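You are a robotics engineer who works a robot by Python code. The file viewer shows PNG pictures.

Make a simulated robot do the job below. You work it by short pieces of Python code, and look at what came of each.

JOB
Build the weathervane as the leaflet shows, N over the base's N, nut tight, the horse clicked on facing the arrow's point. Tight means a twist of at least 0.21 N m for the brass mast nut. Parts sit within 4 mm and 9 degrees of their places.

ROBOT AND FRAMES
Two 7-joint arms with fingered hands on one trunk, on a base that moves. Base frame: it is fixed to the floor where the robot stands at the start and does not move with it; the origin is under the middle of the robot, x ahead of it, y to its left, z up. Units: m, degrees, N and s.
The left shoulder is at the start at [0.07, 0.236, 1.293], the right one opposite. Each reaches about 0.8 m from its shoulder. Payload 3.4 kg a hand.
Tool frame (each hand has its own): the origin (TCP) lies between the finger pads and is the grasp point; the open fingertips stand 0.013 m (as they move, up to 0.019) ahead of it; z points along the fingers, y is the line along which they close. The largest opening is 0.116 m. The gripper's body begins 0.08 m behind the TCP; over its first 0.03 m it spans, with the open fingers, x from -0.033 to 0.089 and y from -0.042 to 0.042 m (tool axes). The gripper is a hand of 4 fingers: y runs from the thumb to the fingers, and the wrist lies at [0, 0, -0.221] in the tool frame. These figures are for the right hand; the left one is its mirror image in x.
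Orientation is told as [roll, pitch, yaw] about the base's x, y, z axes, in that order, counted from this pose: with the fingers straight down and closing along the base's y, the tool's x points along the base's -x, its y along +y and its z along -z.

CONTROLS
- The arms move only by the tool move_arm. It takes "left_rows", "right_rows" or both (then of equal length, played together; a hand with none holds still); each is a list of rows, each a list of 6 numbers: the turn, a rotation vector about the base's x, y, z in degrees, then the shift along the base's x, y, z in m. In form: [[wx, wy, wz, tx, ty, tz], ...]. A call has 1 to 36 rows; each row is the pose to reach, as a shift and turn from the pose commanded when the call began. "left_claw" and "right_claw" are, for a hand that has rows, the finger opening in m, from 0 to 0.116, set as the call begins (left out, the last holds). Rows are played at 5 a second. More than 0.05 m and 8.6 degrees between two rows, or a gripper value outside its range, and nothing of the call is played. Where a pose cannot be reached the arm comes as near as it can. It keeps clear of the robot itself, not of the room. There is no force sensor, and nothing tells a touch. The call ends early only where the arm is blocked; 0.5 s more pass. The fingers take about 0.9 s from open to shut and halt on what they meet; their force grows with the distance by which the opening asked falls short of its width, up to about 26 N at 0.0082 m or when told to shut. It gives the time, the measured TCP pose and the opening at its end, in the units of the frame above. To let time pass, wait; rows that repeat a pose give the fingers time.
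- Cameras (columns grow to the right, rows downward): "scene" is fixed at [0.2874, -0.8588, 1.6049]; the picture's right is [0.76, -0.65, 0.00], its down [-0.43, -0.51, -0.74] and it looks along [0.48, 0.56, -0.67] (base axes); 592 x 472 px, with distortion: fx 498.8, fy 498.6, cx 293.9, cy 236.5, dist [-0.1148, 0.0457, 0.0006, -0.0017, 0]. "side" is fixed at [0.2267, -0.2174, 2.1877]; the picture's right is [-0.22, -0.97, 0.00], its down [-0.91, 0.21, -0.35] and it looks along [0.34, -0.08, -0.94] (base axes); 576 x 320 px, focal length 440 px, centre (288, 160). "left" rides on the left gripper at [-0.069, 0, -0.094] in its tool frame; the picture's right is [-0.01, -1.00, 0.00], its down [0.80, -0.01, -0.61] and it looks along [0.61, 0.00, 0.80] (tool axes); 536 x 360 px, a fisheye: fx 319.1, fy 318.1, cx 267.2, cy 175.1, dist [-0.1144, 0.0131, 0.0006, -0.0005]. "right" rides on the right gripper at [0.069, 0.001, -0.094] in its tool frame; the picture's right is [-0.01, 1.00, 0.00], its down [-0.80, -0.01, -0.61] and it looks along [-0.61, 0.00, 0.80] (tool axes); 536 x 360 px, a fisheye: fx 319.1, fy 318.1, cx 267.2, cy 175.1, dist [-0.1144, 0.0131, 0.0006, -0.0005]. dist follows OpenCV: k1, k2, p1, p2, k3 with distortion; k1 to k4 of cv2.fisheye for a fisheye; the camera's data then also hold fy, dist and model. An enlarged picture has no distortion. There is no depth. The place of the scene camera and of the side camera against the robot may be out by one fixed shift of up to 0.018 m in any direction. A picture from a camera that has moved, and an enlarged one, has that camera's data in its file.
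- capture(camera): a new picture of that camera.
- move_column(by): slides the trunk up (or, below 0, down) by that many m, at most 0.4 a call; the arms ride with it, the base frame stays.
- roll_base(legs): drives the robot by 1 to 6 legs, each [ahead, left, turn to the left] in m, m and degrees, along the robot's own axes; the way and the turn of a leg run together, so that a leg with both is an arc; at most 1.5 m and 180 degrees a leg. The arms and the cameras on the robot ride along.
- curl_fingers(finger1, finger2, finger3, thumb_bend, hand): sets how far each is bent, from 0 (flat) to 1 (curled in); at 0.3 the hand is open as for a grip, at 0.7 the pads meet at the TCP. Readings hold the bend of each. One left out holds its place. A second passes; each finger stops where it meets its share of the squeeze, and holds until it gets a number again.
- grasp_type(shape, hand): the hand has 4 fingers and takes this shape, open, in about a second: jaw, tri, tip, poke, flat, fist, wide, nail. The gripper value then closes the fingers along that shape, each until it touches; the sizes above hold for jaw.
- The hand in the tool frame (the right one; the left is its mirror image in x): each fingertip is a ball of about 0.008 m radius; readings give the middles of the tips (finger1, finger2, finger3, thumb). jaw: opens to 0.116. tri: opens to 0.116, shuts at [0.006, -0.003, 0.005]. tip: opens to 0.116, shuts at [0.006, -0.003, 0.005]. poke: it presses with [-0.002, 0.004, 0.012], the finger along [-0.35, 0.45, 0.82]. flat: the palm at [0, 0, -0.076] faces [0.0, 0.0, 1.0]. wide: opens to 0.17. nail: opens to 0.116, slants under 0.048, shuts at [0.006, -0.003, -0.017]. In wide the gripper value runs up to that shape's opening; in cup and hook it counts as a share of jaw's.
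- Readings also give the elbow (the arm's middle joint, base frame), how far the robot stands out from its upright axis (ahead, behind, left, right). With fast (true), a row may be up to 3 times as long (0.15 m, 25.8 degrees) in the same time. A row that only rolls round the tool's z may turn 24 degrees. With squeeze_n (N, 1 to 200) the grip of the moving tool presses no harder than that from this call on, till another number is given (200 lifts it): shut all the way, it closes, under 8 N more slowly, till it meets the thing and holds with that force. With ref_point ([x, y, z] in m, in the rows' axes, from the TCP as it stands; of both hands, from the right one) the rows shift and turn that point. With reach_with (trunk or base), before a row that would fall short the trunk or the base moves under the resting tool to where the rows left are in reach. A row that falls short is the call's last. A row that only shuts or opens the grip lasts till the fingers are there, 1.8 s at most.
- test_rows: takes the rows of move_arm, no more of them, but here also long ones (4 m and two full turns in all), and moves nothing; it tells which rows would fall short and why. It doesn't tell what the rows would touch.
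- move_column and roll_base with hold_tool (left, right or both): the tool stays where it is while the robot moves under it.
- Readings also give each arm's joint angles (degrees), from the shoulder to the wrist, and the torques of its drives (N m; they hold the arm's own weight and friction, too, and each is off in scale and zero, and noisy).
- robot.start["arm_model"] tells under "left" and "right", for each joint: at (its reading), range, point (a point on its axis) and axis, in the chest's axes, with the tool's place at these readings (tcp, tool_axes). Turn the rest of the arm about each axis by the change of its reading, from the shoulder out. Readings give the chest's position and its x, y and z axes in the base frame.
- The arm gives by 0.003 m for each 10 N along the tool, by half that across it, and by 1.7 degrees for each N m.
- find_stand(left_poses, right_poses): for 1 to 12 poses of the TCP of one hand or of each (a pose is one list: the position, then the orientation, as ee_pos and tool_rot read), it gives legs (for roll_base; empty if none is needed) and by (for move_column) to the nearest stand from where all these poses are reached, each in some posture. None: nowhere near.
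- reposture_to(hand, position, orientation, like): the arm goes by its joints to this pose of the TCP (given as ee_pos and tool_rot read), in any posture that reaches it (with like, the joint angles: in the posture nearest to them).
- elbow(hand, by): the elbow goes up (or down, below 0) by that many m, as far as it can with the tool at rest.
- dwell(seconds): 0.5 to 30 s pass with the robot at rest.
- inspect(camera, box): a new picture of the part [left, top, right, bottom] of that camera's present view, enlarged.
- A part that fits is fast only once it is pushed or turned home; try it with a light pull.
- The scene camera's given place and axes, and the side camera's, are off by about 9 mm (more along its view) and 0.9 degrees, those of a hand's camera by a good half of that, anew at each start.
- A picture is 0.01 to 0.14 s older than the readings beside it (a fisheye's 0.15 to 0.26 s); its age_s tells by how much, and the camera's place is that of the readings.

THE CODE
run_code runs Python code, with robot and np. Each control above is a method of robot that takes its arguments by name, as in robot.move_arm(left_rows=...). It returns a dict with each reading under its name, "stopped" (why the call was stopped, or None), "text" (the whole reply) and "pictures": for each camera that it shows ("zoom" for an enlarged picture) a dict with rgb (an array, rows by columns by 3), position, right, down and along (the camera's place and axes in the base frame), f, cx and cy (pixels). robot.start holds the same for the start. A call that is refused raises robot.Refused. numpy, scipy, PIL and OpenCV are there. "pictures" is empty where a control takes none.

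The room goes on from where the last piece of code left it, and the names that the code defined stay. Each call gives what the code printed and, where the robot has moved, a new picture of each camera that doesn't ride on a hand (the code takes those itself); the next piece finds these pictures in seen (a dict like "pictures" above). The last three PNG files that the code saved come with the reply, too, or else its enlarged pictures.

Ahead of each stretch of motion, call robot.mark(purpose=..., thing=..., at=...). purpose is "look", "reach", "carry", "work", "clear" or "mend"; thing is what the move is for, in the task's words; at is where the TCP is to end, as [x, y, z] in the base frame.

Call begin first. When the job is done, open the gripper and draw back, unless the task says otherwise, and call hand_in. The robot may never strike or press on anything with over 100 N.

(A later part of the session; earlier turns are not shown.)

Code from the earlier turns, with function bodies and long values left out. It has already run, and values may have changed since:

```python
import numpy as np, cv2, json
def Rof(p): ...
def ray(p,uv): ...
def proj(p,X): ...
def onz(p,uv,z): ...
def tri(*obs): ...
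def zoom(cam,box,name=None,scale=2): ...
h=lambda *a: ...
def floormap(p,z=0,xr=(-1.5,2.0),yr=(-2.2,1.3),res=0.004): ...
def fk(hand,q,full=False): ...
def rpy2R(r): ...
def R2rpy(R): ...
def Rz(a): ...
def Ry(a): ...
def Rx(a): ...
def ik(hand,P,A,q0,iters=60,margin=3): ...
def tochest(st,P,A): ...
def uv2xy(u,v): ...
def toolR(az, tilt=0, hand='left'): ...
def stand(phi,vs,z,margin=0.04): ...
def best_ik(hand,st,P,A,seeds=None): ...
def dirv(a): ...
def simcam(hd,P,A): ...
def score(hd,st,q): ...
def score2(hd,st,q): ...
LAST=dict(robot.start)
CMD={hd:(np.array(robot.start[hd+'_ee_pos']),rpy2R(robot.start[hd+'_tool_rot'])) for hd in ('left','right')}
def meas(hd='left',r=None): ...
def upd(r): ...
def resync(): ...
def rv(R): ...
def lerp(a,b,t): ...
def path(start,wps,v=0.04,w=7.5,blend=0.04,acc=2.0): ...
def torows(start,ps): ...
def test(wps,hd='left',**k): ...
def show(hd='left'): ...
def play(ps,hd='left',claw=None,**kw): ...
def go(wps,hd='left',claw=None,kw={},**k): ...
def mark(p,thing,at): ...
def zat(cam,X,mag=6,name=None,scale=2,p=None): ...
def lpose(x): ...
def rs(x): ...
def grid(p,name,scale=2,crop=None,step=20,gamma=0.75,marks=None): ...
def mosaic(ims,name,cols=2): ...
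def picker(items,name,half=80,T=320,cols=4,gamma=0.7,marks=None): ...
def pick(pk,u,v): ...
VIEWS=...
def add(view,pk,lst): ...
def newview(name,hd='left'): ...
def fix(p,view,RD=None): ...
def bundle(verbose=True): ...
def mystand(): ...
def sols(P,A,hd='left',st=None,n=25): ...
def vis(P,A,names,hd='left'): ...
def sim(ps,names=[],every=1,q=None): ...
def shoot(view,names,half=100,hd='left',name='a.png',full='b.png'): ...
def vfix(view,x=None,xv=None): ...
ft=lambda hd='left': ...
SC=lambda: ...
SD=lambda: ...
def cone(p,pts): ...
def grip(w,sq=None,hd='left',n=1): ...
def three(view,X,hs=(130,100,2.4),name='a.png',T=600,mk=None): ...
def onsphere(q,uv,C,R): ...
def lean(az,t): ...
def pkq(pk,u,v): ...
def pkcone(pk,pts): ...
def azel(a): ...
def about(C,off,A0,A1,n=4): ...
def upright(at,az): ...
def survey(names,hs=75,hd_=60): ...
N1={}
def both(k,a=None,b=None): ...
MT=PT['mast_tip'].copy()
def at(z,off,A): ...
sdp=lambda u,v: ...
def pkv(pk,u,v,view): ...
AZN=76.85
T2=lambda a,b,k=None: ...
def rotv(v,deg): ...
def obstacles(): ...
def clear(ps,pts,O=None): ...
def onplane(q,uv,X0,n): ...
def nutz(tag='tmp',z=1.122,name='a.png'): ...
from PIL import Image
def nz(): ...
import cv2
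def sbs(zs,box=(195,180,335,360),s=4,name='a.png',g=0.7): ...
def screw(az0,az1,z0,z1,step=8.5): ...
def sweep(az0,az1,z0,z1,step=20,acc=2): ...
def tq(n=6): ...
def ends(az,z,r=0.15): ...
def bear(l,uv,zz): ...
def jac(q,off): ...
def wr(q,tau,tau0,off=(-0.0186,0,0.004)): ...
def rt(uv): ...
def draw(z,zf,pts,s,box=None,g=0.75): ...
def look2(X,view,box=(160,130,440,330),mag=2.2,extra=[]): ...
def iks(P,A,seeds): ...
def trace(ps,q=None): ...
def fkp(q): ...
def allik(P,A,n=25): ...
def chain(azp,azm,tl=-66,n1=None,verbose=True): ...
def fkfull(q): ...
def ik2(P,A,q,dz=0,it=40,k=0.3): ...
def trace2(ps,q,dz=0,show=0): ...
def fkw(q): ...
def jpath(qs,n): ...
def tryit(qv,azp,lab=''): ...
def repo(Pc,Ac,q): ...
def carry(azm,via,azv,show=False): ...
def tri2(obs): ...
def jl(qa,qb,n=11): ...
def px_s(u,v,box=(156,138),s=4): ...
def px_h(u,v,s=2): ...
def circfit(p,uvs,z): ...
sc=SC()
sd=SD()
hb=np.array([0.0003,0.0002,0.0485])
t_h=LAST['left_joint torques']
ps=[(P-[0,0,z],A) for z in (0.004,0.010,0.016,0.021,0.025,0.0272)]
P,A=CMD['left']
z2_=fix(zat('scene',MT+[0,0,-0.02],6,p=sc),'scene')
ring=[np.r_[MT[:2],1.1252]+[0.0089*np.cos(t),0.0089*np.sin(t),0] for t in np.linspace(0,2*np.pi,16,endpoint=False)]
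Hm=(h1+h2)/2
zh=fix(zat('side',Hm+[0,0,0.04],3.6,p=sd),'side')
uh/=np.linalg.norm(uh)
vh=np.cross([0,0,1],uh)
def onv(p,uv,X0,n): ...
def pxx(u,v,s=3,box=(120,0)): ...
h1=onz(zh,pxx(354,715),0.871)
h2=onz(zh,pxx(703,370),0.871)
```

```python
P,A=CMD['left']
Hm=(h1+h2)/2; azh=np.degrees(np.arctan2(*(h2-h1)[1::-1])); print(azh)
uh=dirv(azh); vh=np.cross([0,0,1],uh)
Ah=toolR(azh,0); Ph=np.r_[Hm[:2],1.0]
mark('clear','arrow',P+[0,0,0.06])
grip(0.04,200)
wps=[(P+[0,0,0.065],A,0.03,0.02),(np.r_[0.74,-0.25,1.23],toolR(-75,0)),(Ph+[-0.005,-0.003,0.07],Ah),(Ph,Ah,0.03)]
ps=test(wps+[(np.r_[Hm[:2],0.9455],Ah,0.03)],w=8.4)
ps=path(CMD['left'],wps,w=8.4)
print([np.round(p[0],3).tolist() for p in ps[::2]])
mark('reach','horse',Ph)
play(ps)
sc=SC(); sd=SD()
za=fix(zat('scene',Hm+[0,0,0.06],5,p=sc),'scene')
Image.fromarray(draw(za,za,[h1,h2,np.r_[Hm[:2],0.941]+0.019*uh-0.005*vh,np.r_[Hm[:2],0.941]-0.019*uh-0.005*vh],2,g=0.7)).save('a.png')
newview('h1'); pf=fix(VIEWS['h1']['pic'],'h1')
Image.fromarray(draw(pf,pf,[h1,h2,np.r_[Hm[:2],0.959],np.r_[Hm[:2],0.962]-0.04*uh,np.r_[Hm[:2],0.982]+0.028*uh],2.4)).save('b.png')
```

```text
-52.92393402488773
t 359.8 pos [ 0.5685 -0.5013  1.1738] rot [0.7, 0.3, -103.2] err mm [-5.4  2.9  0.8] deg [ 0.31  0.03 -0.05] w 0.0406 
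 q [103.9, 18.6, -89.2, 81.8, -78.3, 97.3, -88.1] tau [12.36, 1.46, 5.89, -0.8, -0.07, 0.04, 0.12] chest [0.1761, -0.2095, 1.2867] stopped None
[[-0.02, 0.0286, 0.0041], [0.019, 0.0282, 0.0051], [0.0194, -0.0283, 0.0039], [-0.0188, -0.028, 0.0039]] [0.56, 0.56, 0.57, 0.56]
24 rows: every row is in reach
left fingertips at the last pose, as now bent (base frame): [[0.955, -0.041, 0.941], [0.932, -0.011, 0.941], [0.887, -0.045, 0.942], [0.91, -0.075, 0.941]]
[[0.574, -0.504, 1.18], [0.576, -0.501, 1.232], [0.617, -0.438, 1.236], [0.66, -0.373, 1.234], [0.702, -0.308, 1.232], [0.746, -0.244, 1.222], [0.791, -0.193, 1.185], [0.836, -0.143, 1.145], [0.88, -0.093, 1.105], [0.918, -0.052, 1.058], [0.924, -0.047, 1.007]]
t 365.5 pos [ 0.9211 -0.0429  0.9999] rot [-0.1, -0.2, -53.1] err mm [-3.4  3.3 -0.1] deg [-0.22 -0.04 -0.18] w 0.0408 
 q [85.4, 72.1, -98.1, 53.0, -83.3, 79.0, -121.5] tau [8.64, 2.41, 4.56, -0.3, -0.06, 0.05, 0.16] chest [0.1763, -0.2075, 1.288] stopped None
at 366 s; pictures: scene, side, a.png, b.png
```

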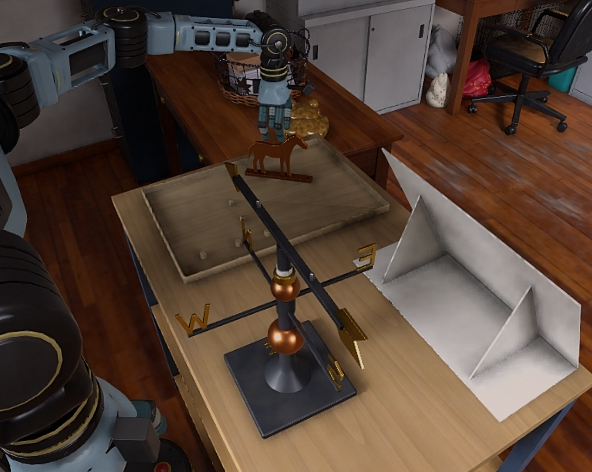

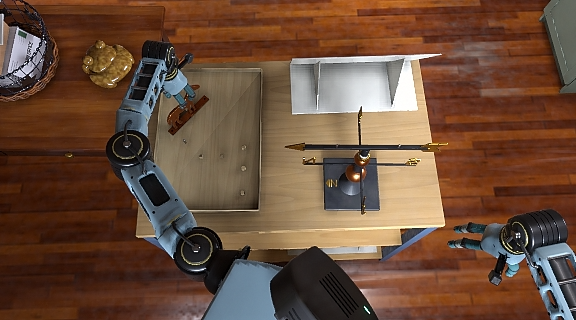

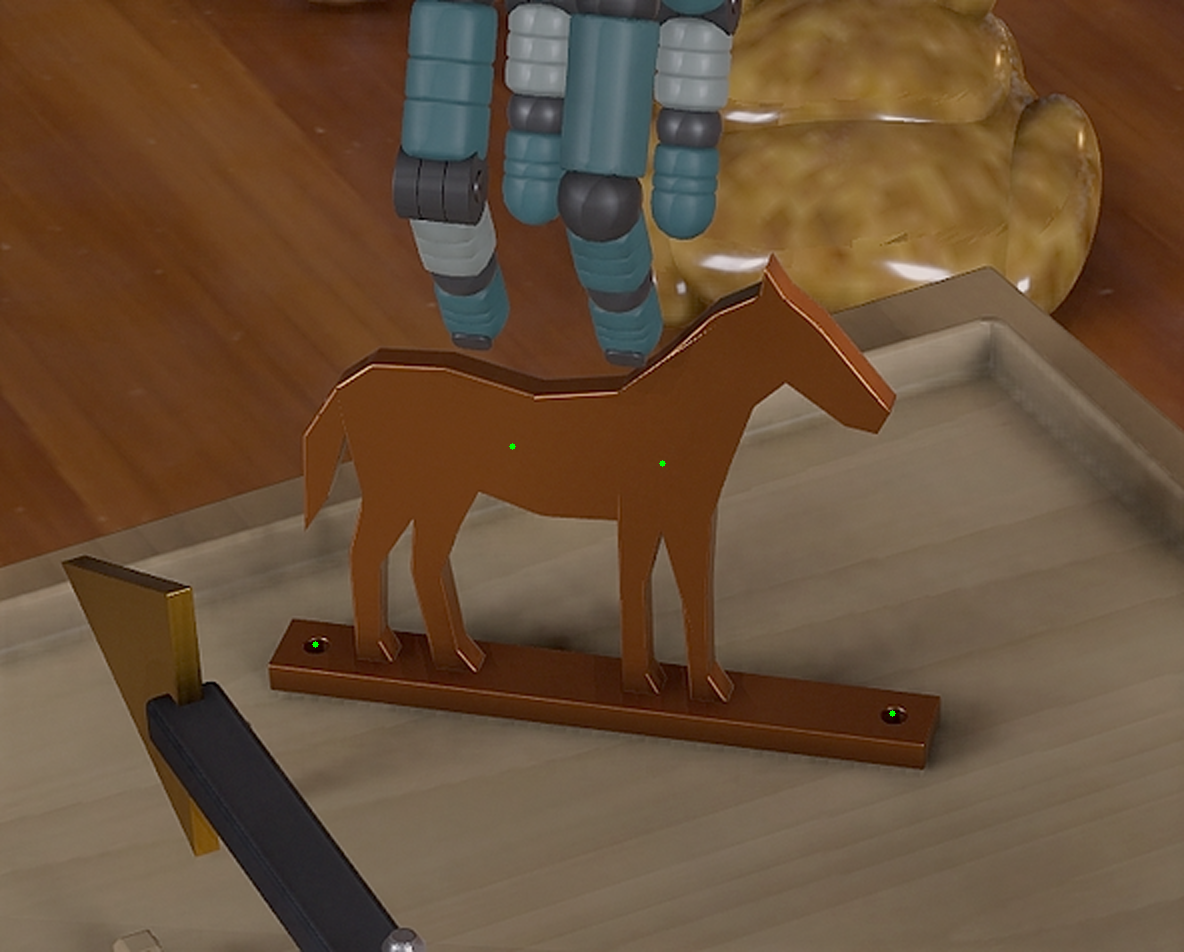

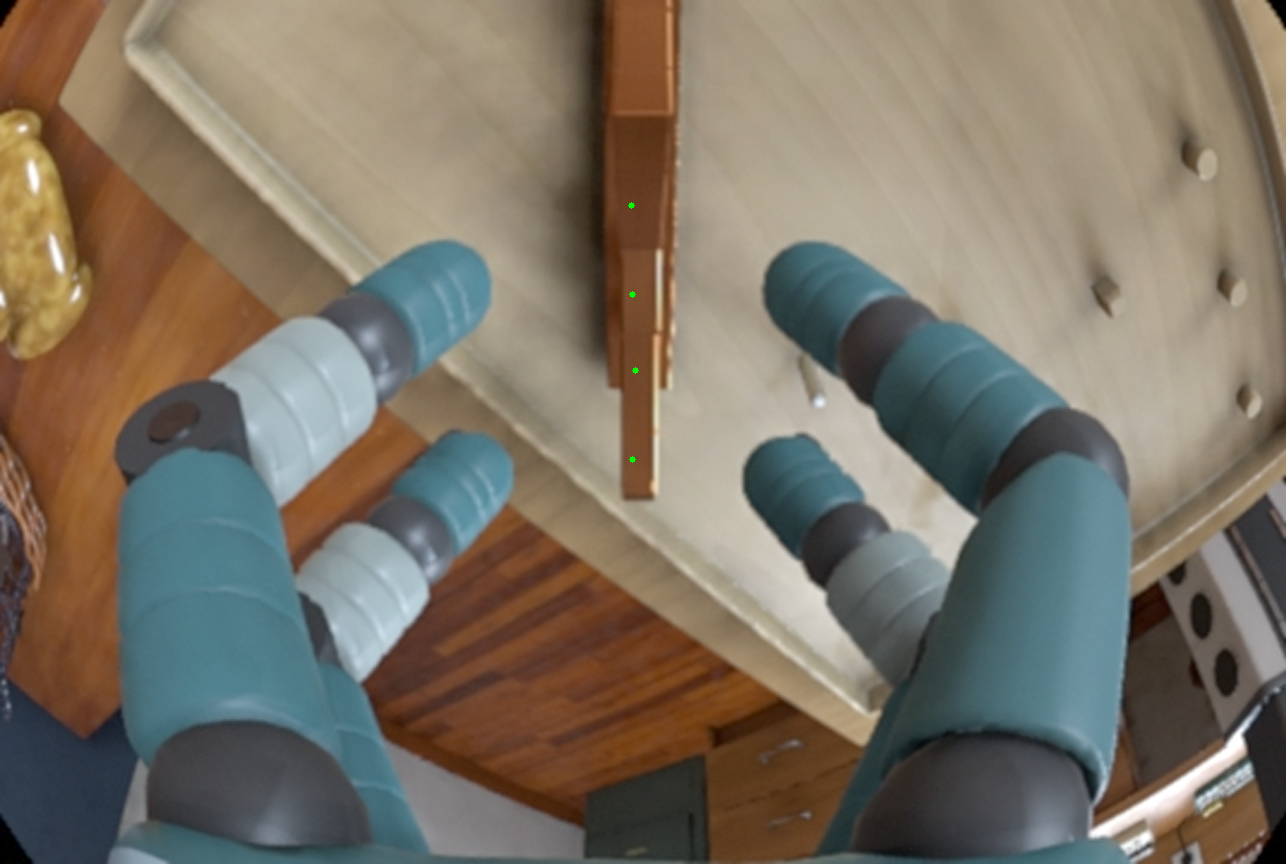

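```python
Pg=np.r_[Hm[:2],0.9455]+Ah@np.array([0,-0.0014,0])
mark('reach','horse',Pg)
go([(Pg+[0,0,0.02],Ah,0.025,0.005),(Pg,Ah,0.012)],claw=0.026)
print(LAST['left_fingertips'])
zsf,zlf=look2(np.r_[Hm[:2],0.945],'h2',mag=2.0,box=(130,100,460,380))
```

```text
t 367.1 pos [ 0.9198 -0.0437  0.946 ] rot [-0.2, -0.2, -53.1] err mm [-3.6  3.3  0.5] deg [-0.28  0.04 -0.18] w 0.0252 
 q [77.7, 68.8, -98.5, 48.7, -79.6, 71.8, -123.2] tau [8.1, 3.48, 4.05, -0.69, -0.04, -0.02, 0.12] chest [0.1764, -0.2076, 1.288] stopped None
[[-0.0194, 0.0213, 0.004], [0.0192, 0.0204, 0.005], [0.0184, -0.0205, 0.004], [-0.0194, -0.0212, 0.0044]]
at 367 s; pictures: scene, side, a.png, b.png
```

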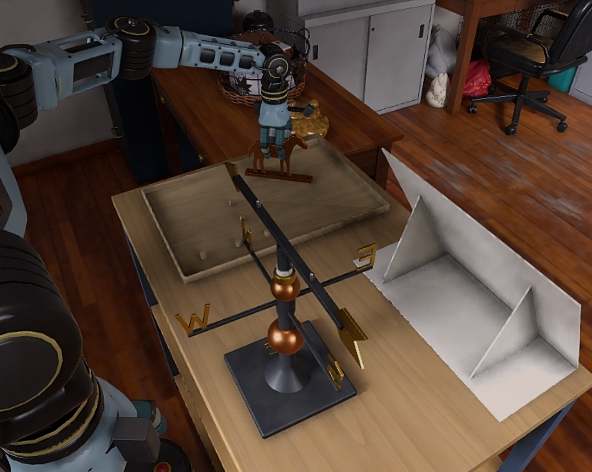

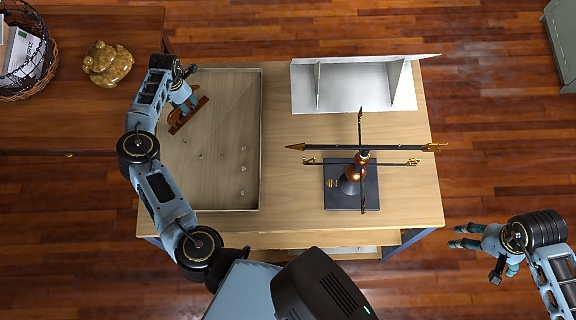

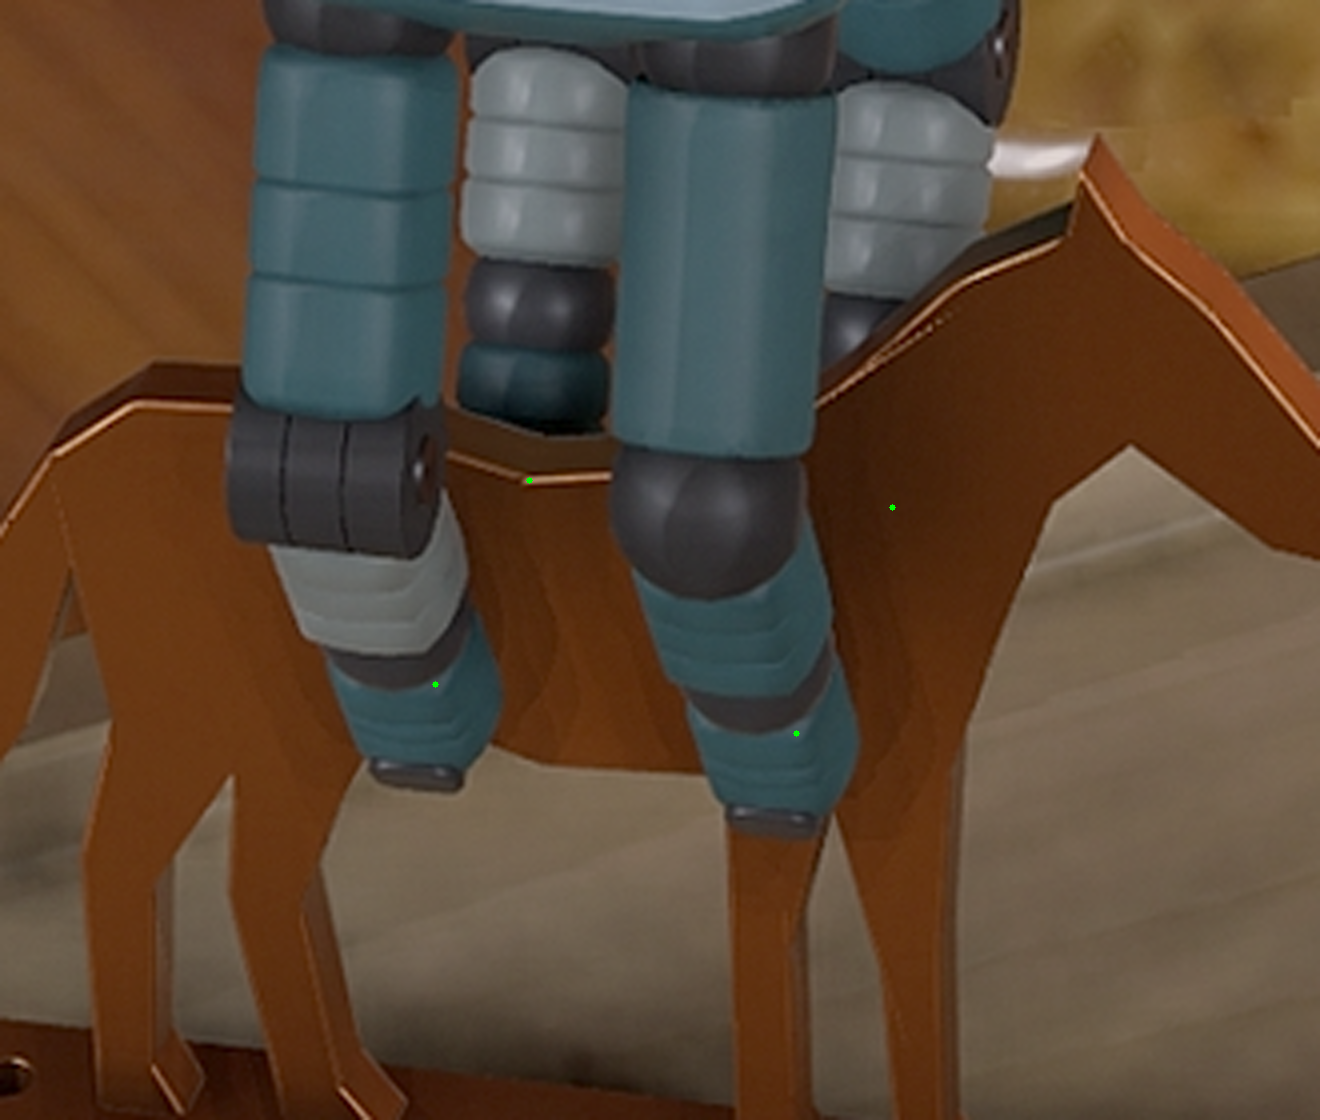

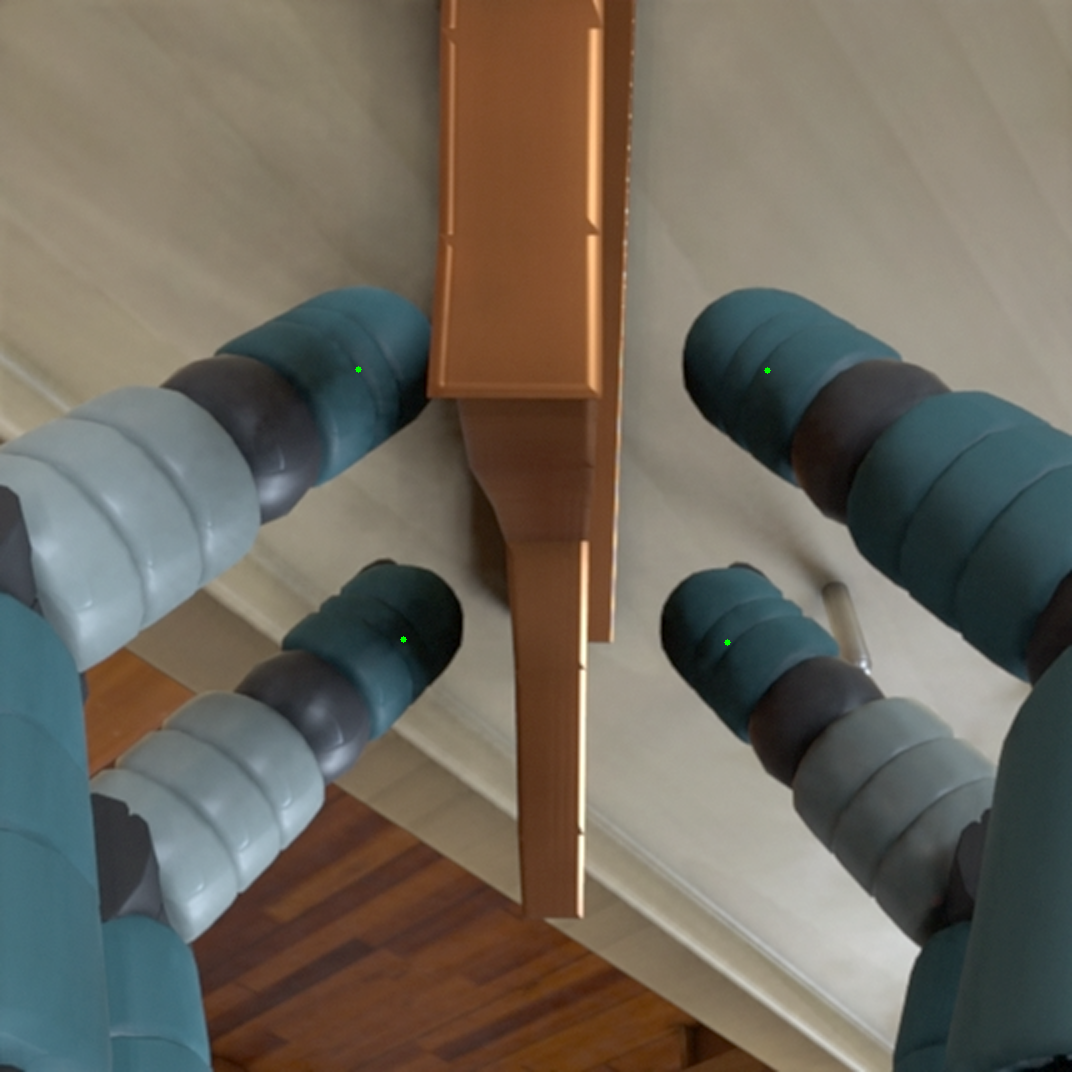

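```python
t_open=LAST['left_joint torques']
grip(0.0,200)
P,A=CMD['left']
hol=[A.T@(h-P) for h in (h1,h2)]; print(hol)
mark('carry','horse',P+[-0.01,-0.005,0.06])
go([(P+[0,0,0.02],A,0.015,0.01),(P+[-0.01,-0.005,0.06],A,0.02)])
print(LAST['left_fingertips'])
P,A=CMD['left']
za=fix(zat('scene',P-[0,0,0.04],5,p=sc),'scene')
Image.fromarray(draw(za,za,[P+A@x for x in hol],2,g=0.7)).save('a.png')
zb=fix(zat('side',P-[0,0,0.05],4,p=sd),'side')
Image.fromarray(draw(zb,zb,[P+A@x for x in hol],2.2,g=0.7)).save('b.png')
```

```text
t 368.6 pos [ 0.9196 -0.0437  0.9458] rot [-0.1, -0.2, -53.1] err mm [-3.8  3.3  0.3] deg [-0.22 -0.04 -0.18] w 0.0034 
 q [77.6, 68.8, -98.6, 48.7, -79.6, 71.8, -123.2] tau [8.53, 3.3, 4.2, -1.22, 0.0, -0.03, 0.09] chest [0.1763, -0.2076, 1.288] stopped None
[[-0.0184, 0.0112, 0.004], [0.0196, 0.011, 0.0036], [0.0189, -0.008, 0.0036], [-0.0192, -0.0091, 0.0042]] [0.68, 0.68, 0.7, 0.69]
[array([0.0761, 0.0014, 0.0745]), array([-0.0761,  0.0014,  0.0745])]
t 370.4 pos [ 0.9113 -0.0489  1.0065] rot [-0.1, -0.2, -53.1] err mm [-2.1  3.1  1. ] deg [-0.22 -0.04 -0.18] w 0.0045 
 q [85.5, 75.1, -96.2, 59.6, -85.4, 80.1, -117.7] tau [8.87, 2.44, 5.63, -0.34, -0.05, 0.13, 0.12] chest [0.1766, -0.2074, 1.288] stopped None
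[[-0.0195, 0.0102, 0.0048], [0.0189, 0.0101, 0.0043], [0.019, -0.0078, 0.0045], [-0.0191, -0.0072, 0.0034]]
at 370 s; pictures: scene, side, a.png, b.png
```

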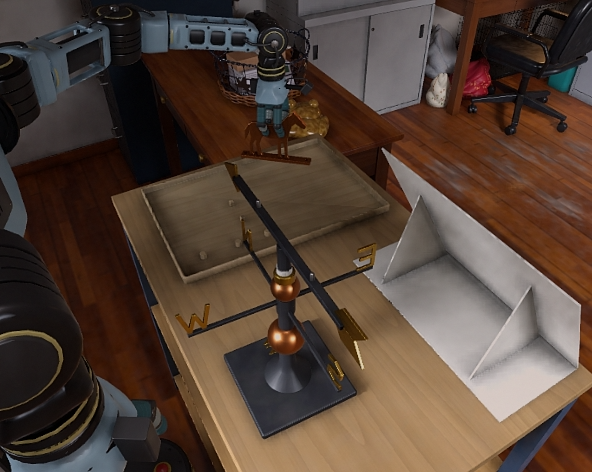

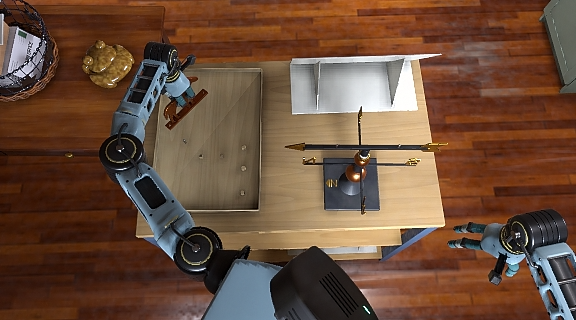

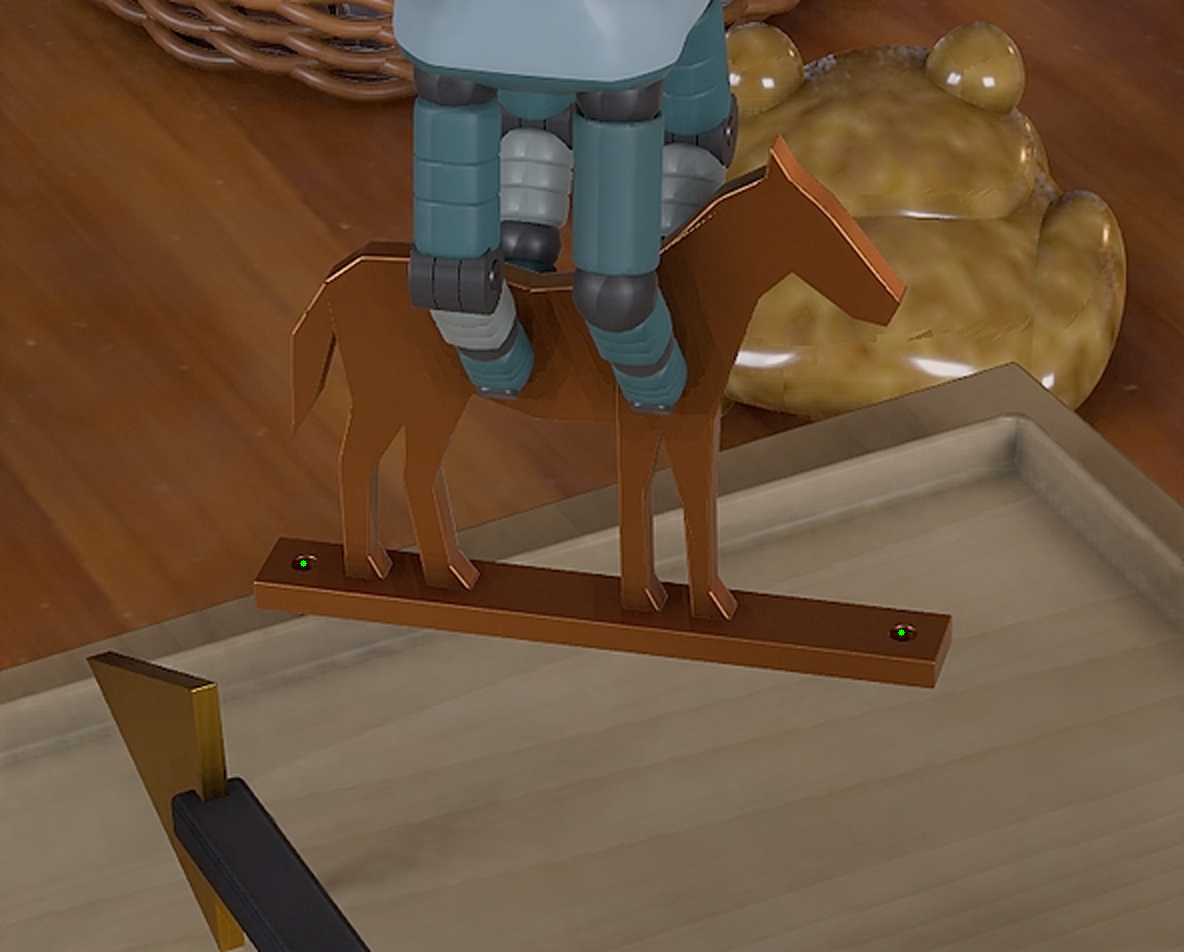

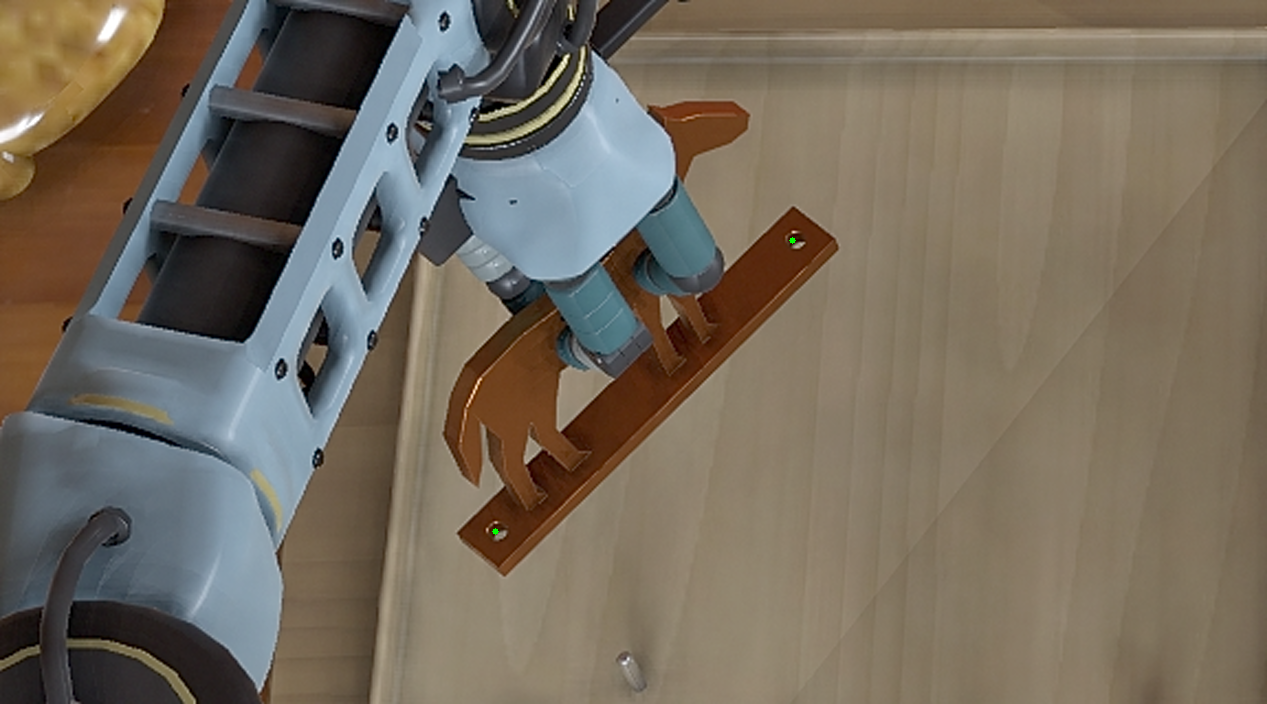

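```python
g1=np.r_[MT[:2],1.1847]+0.076*dirv(AZN); g2=np.r_[MT[:2],1.1847]-0.076*dirv(AZN)
ZZ={}
ims=[]
for lab,cam,p,X in [('s1','scene',sc,g1),('s2','scene',sc,g2),('d1','side',sd,g1),('d2','side',sd,g2)]:
    z=fix(zat(cam,X,6,p=p),cam); uv=np.ravel(proj(z,X)); hf=50 if cam=='scene' else 30
    box=(int(uv[0])-hf,int(uv[1])-hf,int(uv[0])+hf,int(uv[1])+hf); s=300/hf
    ZZ[lab]=(z,box,s); ims.append(draw(z,z,[X],s,box,g=0.7))
Image.fromarray(np.vstack([np.hstack(ims[:2]),np.hstack(ims[2:])])).save('a.png')
def zz_(lab,u,v):
    z,box,s=ZZ[lab]; u%=600; v%=600
    return z,((u+0.5)/s-0.5+box[0],(v+0.5)/s-0.5+box[1])
```

```text
at 370 s; pictures: a.png
```

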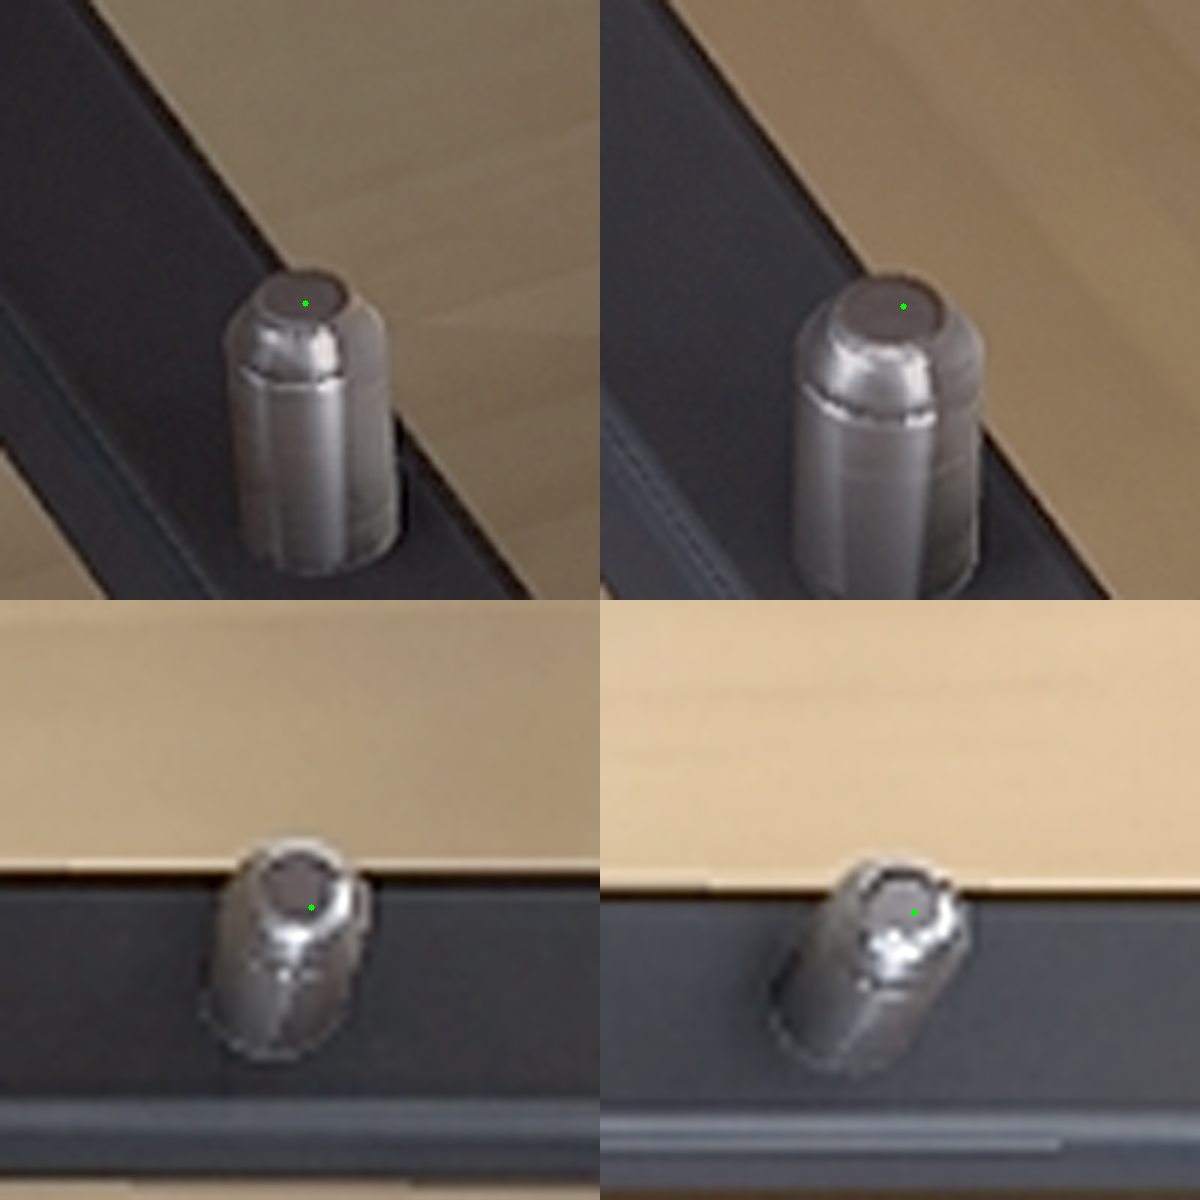

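```python
G1,r1=tri2([zz_('s1',301,296),zz_('d1',298,886)]); G2,r2=tri2([zz_('s2',889,307),zz_('d2',898,903)])
print(G1,r1,G2,r2,np.linalg.norm(G1-G2)); azA=np.degrees(np.arctan2(*(G1-G2)[1::-1])); Gm=(G1+G2)/2; print(azA,Gm)
P,A=CMD['left']
hm=np.array([0.0,0.0010,0.0745]); hb2=hm+[0,0,0.0085]
Am=toolR(azA,0); Ph=Gm+[0,0,0.006]-Am@hb2; print(Ph)
wps=[(np.r_[0.84,-0.13,1.20],toolR(azh+25,0),0.04,0.05),(np.r_[0.69,-0.40,1.30],toolR(azA-30,0),0.04,0.04),(Ph+[0.003,0,0.018],Am,0.035,0.012),(Ph,Am,0.01)]
ps=test(wps,w=7.5,acc=2.5)
for p,a in ps[::2]: print(p.round(3),round(R2rpy(a)[2]),'ends',(p+a@np.array([-0.086,0,0.083])).round(3),(p+a@np.array([0.086,0,0.083])).round(3))
Q=trace2(ps,LAST['left_joint angles'])
```

```text
[ 0.593  -0.4303  1.1847] [np.float64(0.41), np.float64(0.41)] [ 0.5581 -0.5782  1.1843] [np.float64(0.37), np.float64(0.37)] 0.15201751468433883
76.72834229540632 [ 0.5755 -0.5043  1.1845]
[ 0.5765 -0.5045  1.2735]
24 rows: every row is in reach
left fingertips at the last pose, as now bent (base frame): [[0.568, -0.481, 1.269], [0.559, -0.518, 1.27], [0.576, -0.522, 1.27], [0.584, -0.485, 1.27]]
[ 0.911 -0.055  1.012] -52 ends [ 0.964 -0.123  0.929] [0.858 0.013 0.929]
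[ 0.891 -0.076  1.066] -45 ends [ 0.951 -0.137  0.983] [ 0.83  -0.015  0.983]
[ 0.865 -0.104  1.134] -36 ends [ 0.934 -0.155  1.051] [ 0.796 -0.053  1.051]
[ 0.836 -0.139  1.196] -25 ends [ 0.914 -0.176  1.113] [ 0.758 -0.102  1.113]
[ 0.806 -0.192  1.223] -11 ends [ 0.89  -0.208  1.14 ] [ 0.721 -0.176  1.14 ]
[ 0.776 -0.245  1.243] 4 ends [ 0.862 -0.239  1.16 ] [ 0.69  -0.251  1.16 ]
[ 0.747 -0.298  1.262] 18 ends [ 0.828 -0.271  1.179] [ 0.665 -0.325  1.179]
[ 0.717 -0.351  1.282] 33 ends [ 0.789 -0.304  1.199] [ 0.645 -0.398  1.199]
[ 0.683 -0.403  1.297] 48 ends [ 0.741 -0.34   1.214] [ 0.626 -0.467  1.214]
[ 0.635 -0.452  1.296] 62 ends [ 0.676 -0.376  1.213] [ 0.594 -0.528  1.213]
[ 0.586 -0.499  1.292] 75 ends [ 0.608 -0.416  1.209] [ 0.563 -0.582  1.209]
[ 0.577 -0.504  1.275] 77 ends [ 0.597 -0.421  1.192] [ 0.557 -0.588  1.192]
  err [0. 0.] margin [43. 33. 40. 57. 74.  4. 56.] end [ 126.   11. -107.   66.  -54.   97.   80.] elbow [ 0.57 -0.2   1.44] min|j6| 81.0
at 370 s; pictures: scene, side
```

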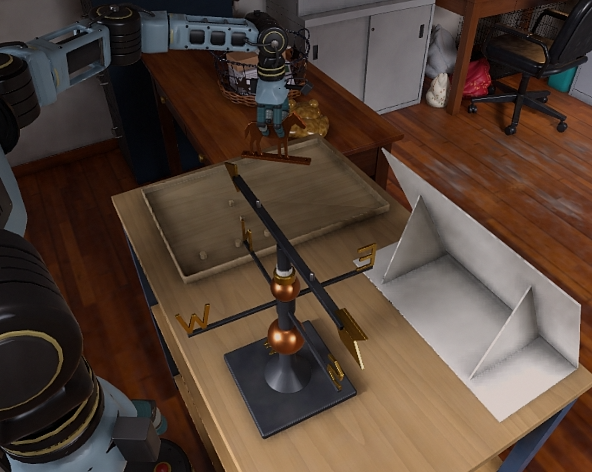

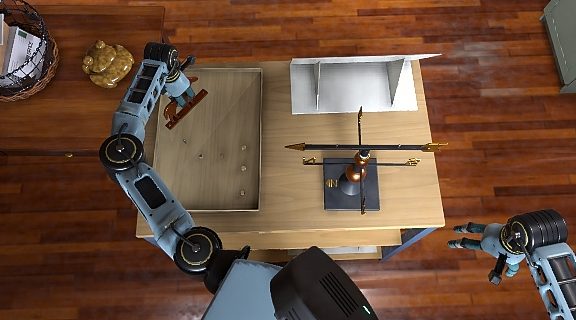

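```python
wps=[(np.r_[0.835,-0.14,1.22],toolR(azh+28,0),0.04,0.05),(np.r_[0.705,-0.40,1.30],toolR(azA-25,0),0.04,0.04),(Ph+[0.003,0,0.018],Am,0.035,0.012),(Ph,Am,0.01)]
ps=test(wps,w=7.5,acc=2.5)
for p,a in ps[8:20:2]: print(p.round(3),round(R2rpy(a)[2]),'ends',(p+a@np.array([-0.086,0,0.083])).round(3),(p+a@np.array([0.086,0,0.083])).round(3))
mark('carry','horse',Ph)
play(ps)
print(LAST['left_fingertips'])
def four(pts,marks=None,hs=70,hd=45):
    global ZZ
    sc=SC(); sd=SD(); ZZ={}; ims=[]
    for lab,cam,p,X in [('s1','scene',sc,pts[0]),('s2','scene',sc,pts[1]),('d1','side',sd,pts[0]),('d2','side',sd,pts[1])]:
        z=fix(zat(cam,X,6,p=p),cam); uv=np.ravel(proj(z,X)); hf=hs if cam=='scene' else hd
        box=(int(uv[0])-hf,int(uv[1])-hf,int(uv[0])+hf,int(uv[1])+hf); s=300/hf
        ZZ[lab]=(z,box,s); ims.append(cv2.resize(draw(z,z,marks if marks is not None else [X],s,box,g=0.65),(600,600)))
    Image.fromarray(np.vstack([np.hstack(ims[:2]),np.hstack(ims[2:])])).save('a.png')
P,A=CMD['left']
hF=P+A@(hm+[-0.076,0,0]); hR=P+A@(hm+[0.076,0,0])
four([(G1+hF)/2,(G2+hR)/2],[G1,G2,hF,hR],hs=85,hd=55)
```

```text
25 rows: every row is in reach
left fingertips at the last pose, as now bent (base frame): [[0.568, -0.481, 1.269], [0.559, -0.518, 1.27], [0.576, -0.522, 1.27], [0.584, -0.485, 1.27]]
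[ 0.813 -0.185  1.234] -12 ends [ 0.897 -0.202  1.151] [ 0.728 -0.167  1.151]
[ 0.788 -0.234  1.249] 3 ends [ 0.874 -0.23   1.166] [ 0.702 -0.239  1.166]
[ 0.763 -0.284  1.264] 18 ends [ 0.845 -0.258  1.181] [ 0.681 -0.31   1.181]
[ 0.738 -0.334  1.28 ] 32 ends [ 0.811 -0.288  1.197] [ 0.665 -0.38   1.197]
[ 0.712 -0.384  1.294] 47 ends [ 0.77  -0.321  1.211] [ 0.653 -0.447  1.211]
[ 0.665 -0.434  1.297] 60 ends [ 0.708 -0.359  1.214] [ 0.621 -0.508  1.214]
t 376.0 pos [ 0.5729 -0.5036  1.274 ] rot [0.0, 0.0, 76.8] err mm [-3.6  0.9  0.5] deg [0.   0.   0.07] w 0.0044 
 q [122.3, 12.9, -99.4, 68.3, -60.2, 99.9, 83.4] tau [12.44, 3.06, 4.99, -2.28, -0.08, 0.08, 0.12] chest [0.1744, -0.2093, 1.2873] stopped None
[[-0.0195, 0.0102, 0.0048], [0.0189, 0.0101, 0.0043], [0.019, -0.0078, 0.0045], [-0.0191, -0.0072, 0.0034]]
at 376 s; pictures: scene, side, a.png
```

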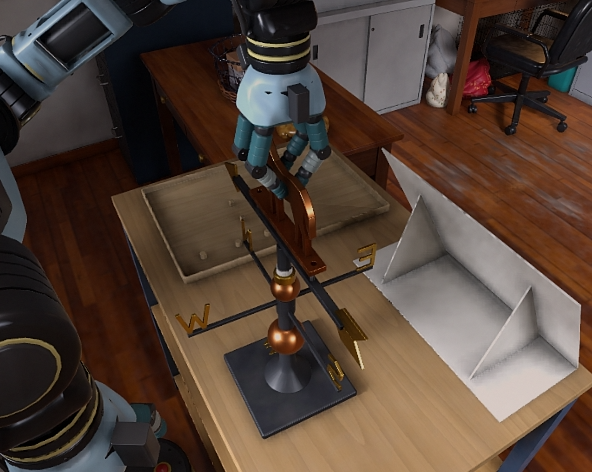

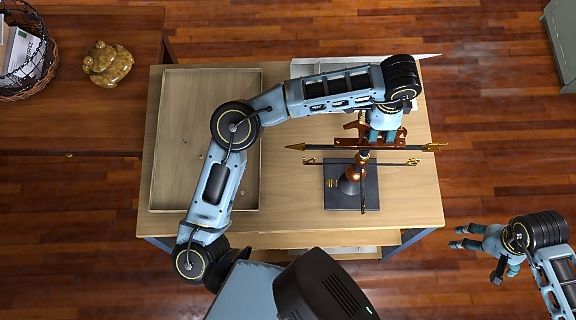

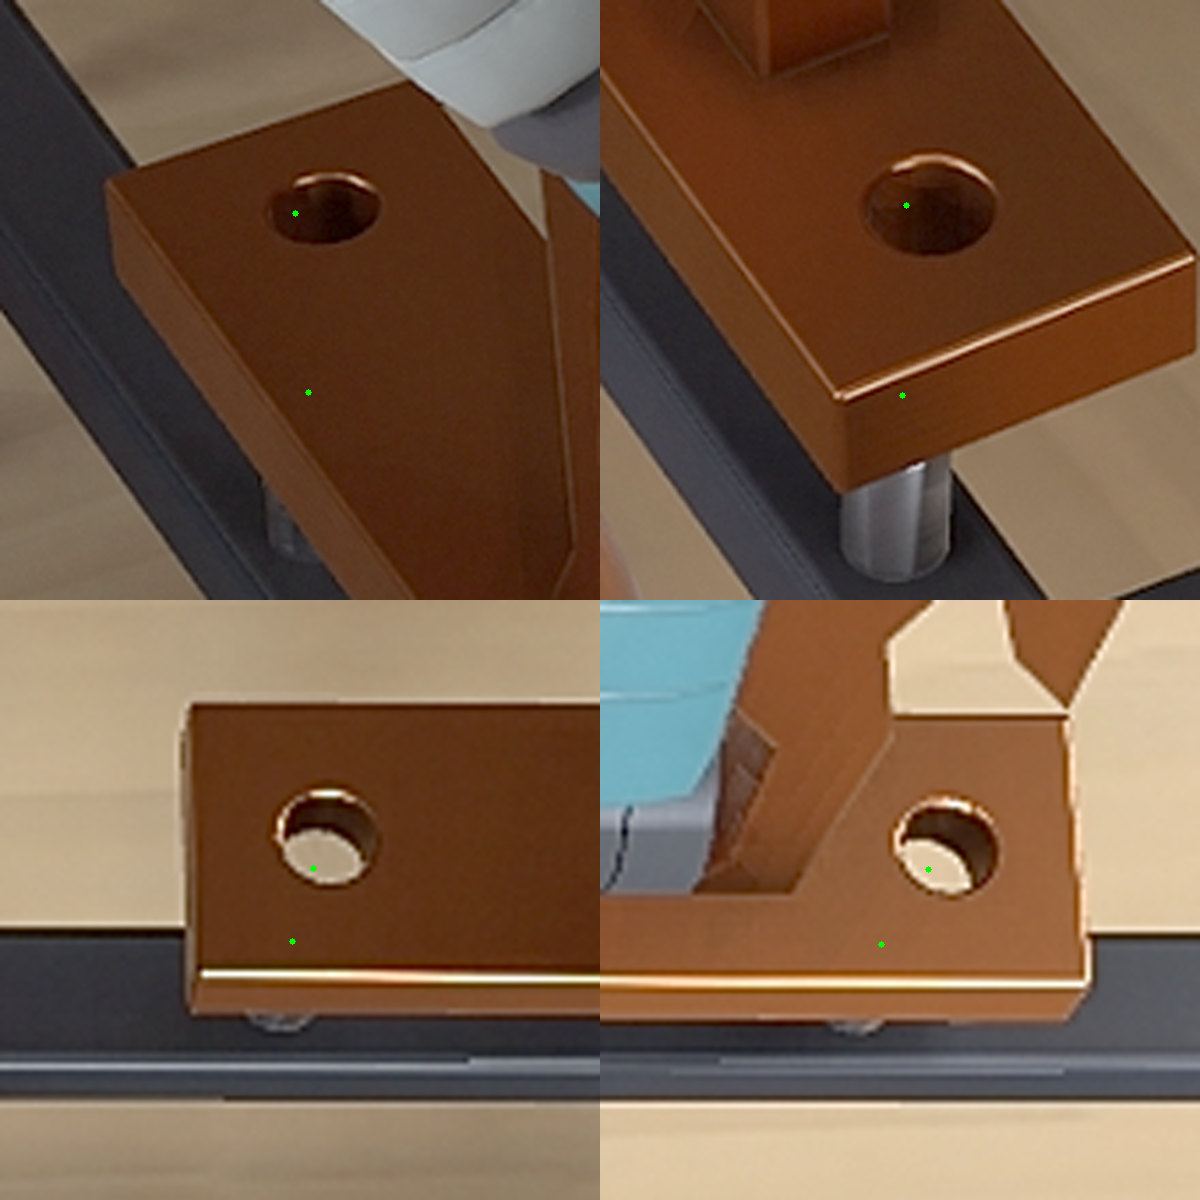

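```python
HF,r1=tri2([zz_('s1',324,207),zz_('d1',327,835)]); HR,r2=tri2([zz_('s2',931,204),zz_('d2',947,846)])
print(HF,r1,HR,r2,np.linalg.norm(HF-HR))
print('off F',(HF-G1)*1000,'off R',(HR-G2)*1000)
print('az',np.degrees(np.arctan2(*(HF-HR)[1::-1])),azA)
print('in tool',A.T@(HF-P),A.T@(HR-P))
```

```text
[ 0.5947 -0.4317  1.1997] [np.float64(0.38), np.float64(0.38)] [ 0.5589 -0.5797  1.1999] [np.float64(0.34), np.float64(0.34)] 0.15226503973710984
off F [ 1.6702 -1.3861 14.9543] off R [ 0.8591 -1.4474 15.6138]
az 76.43655823662293 76.72834229540632
in tool [-0.075  -0.0009  0.0738] [ 0.0772 -0.0002  0.0736]
at 376 s; pictures: none, as the robot has not moved
```

```python
P,A=CMD['left']
A2=Rz(0.3)@A if Rz(0.3).shape==(3,3) else None
print(R2rpy(A2))
P2=P+[-0.0013,0.0005,-0.0048]
mark('carry','horse',P2)
play([(P+[-0.0013,0.0005,-0.002],A2),(P2,A2)])
hF=np.r_[G1[:2],1.195]; hR=np.r_[G2[:2],1.195]
four([(G1+hF)/2,(G2+hR)/2],[G1,G2,hF,hR],hs=85,hd=55)
```

```text
[ 0.      0.     77.0283]
t 377.6 pos [ 0.5728 -0.5003  1.2692] rot [0.0, 0.1, 76.7] err mm [-2.4  3.7  0.5] deg [-0.1   0.02 -0.33] w 0.0044 
 q [122.1, 14.0, -99.5, 70.4, -60.4, 99.1, 84.1] tau [12.48, 3.03, 5.07, -2.39, -0.08, 0.17, 0.12] chest [0.1747, -0.2089, 1.2873] stopped None
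at 378 s; pictures: scene, side, a.png
```

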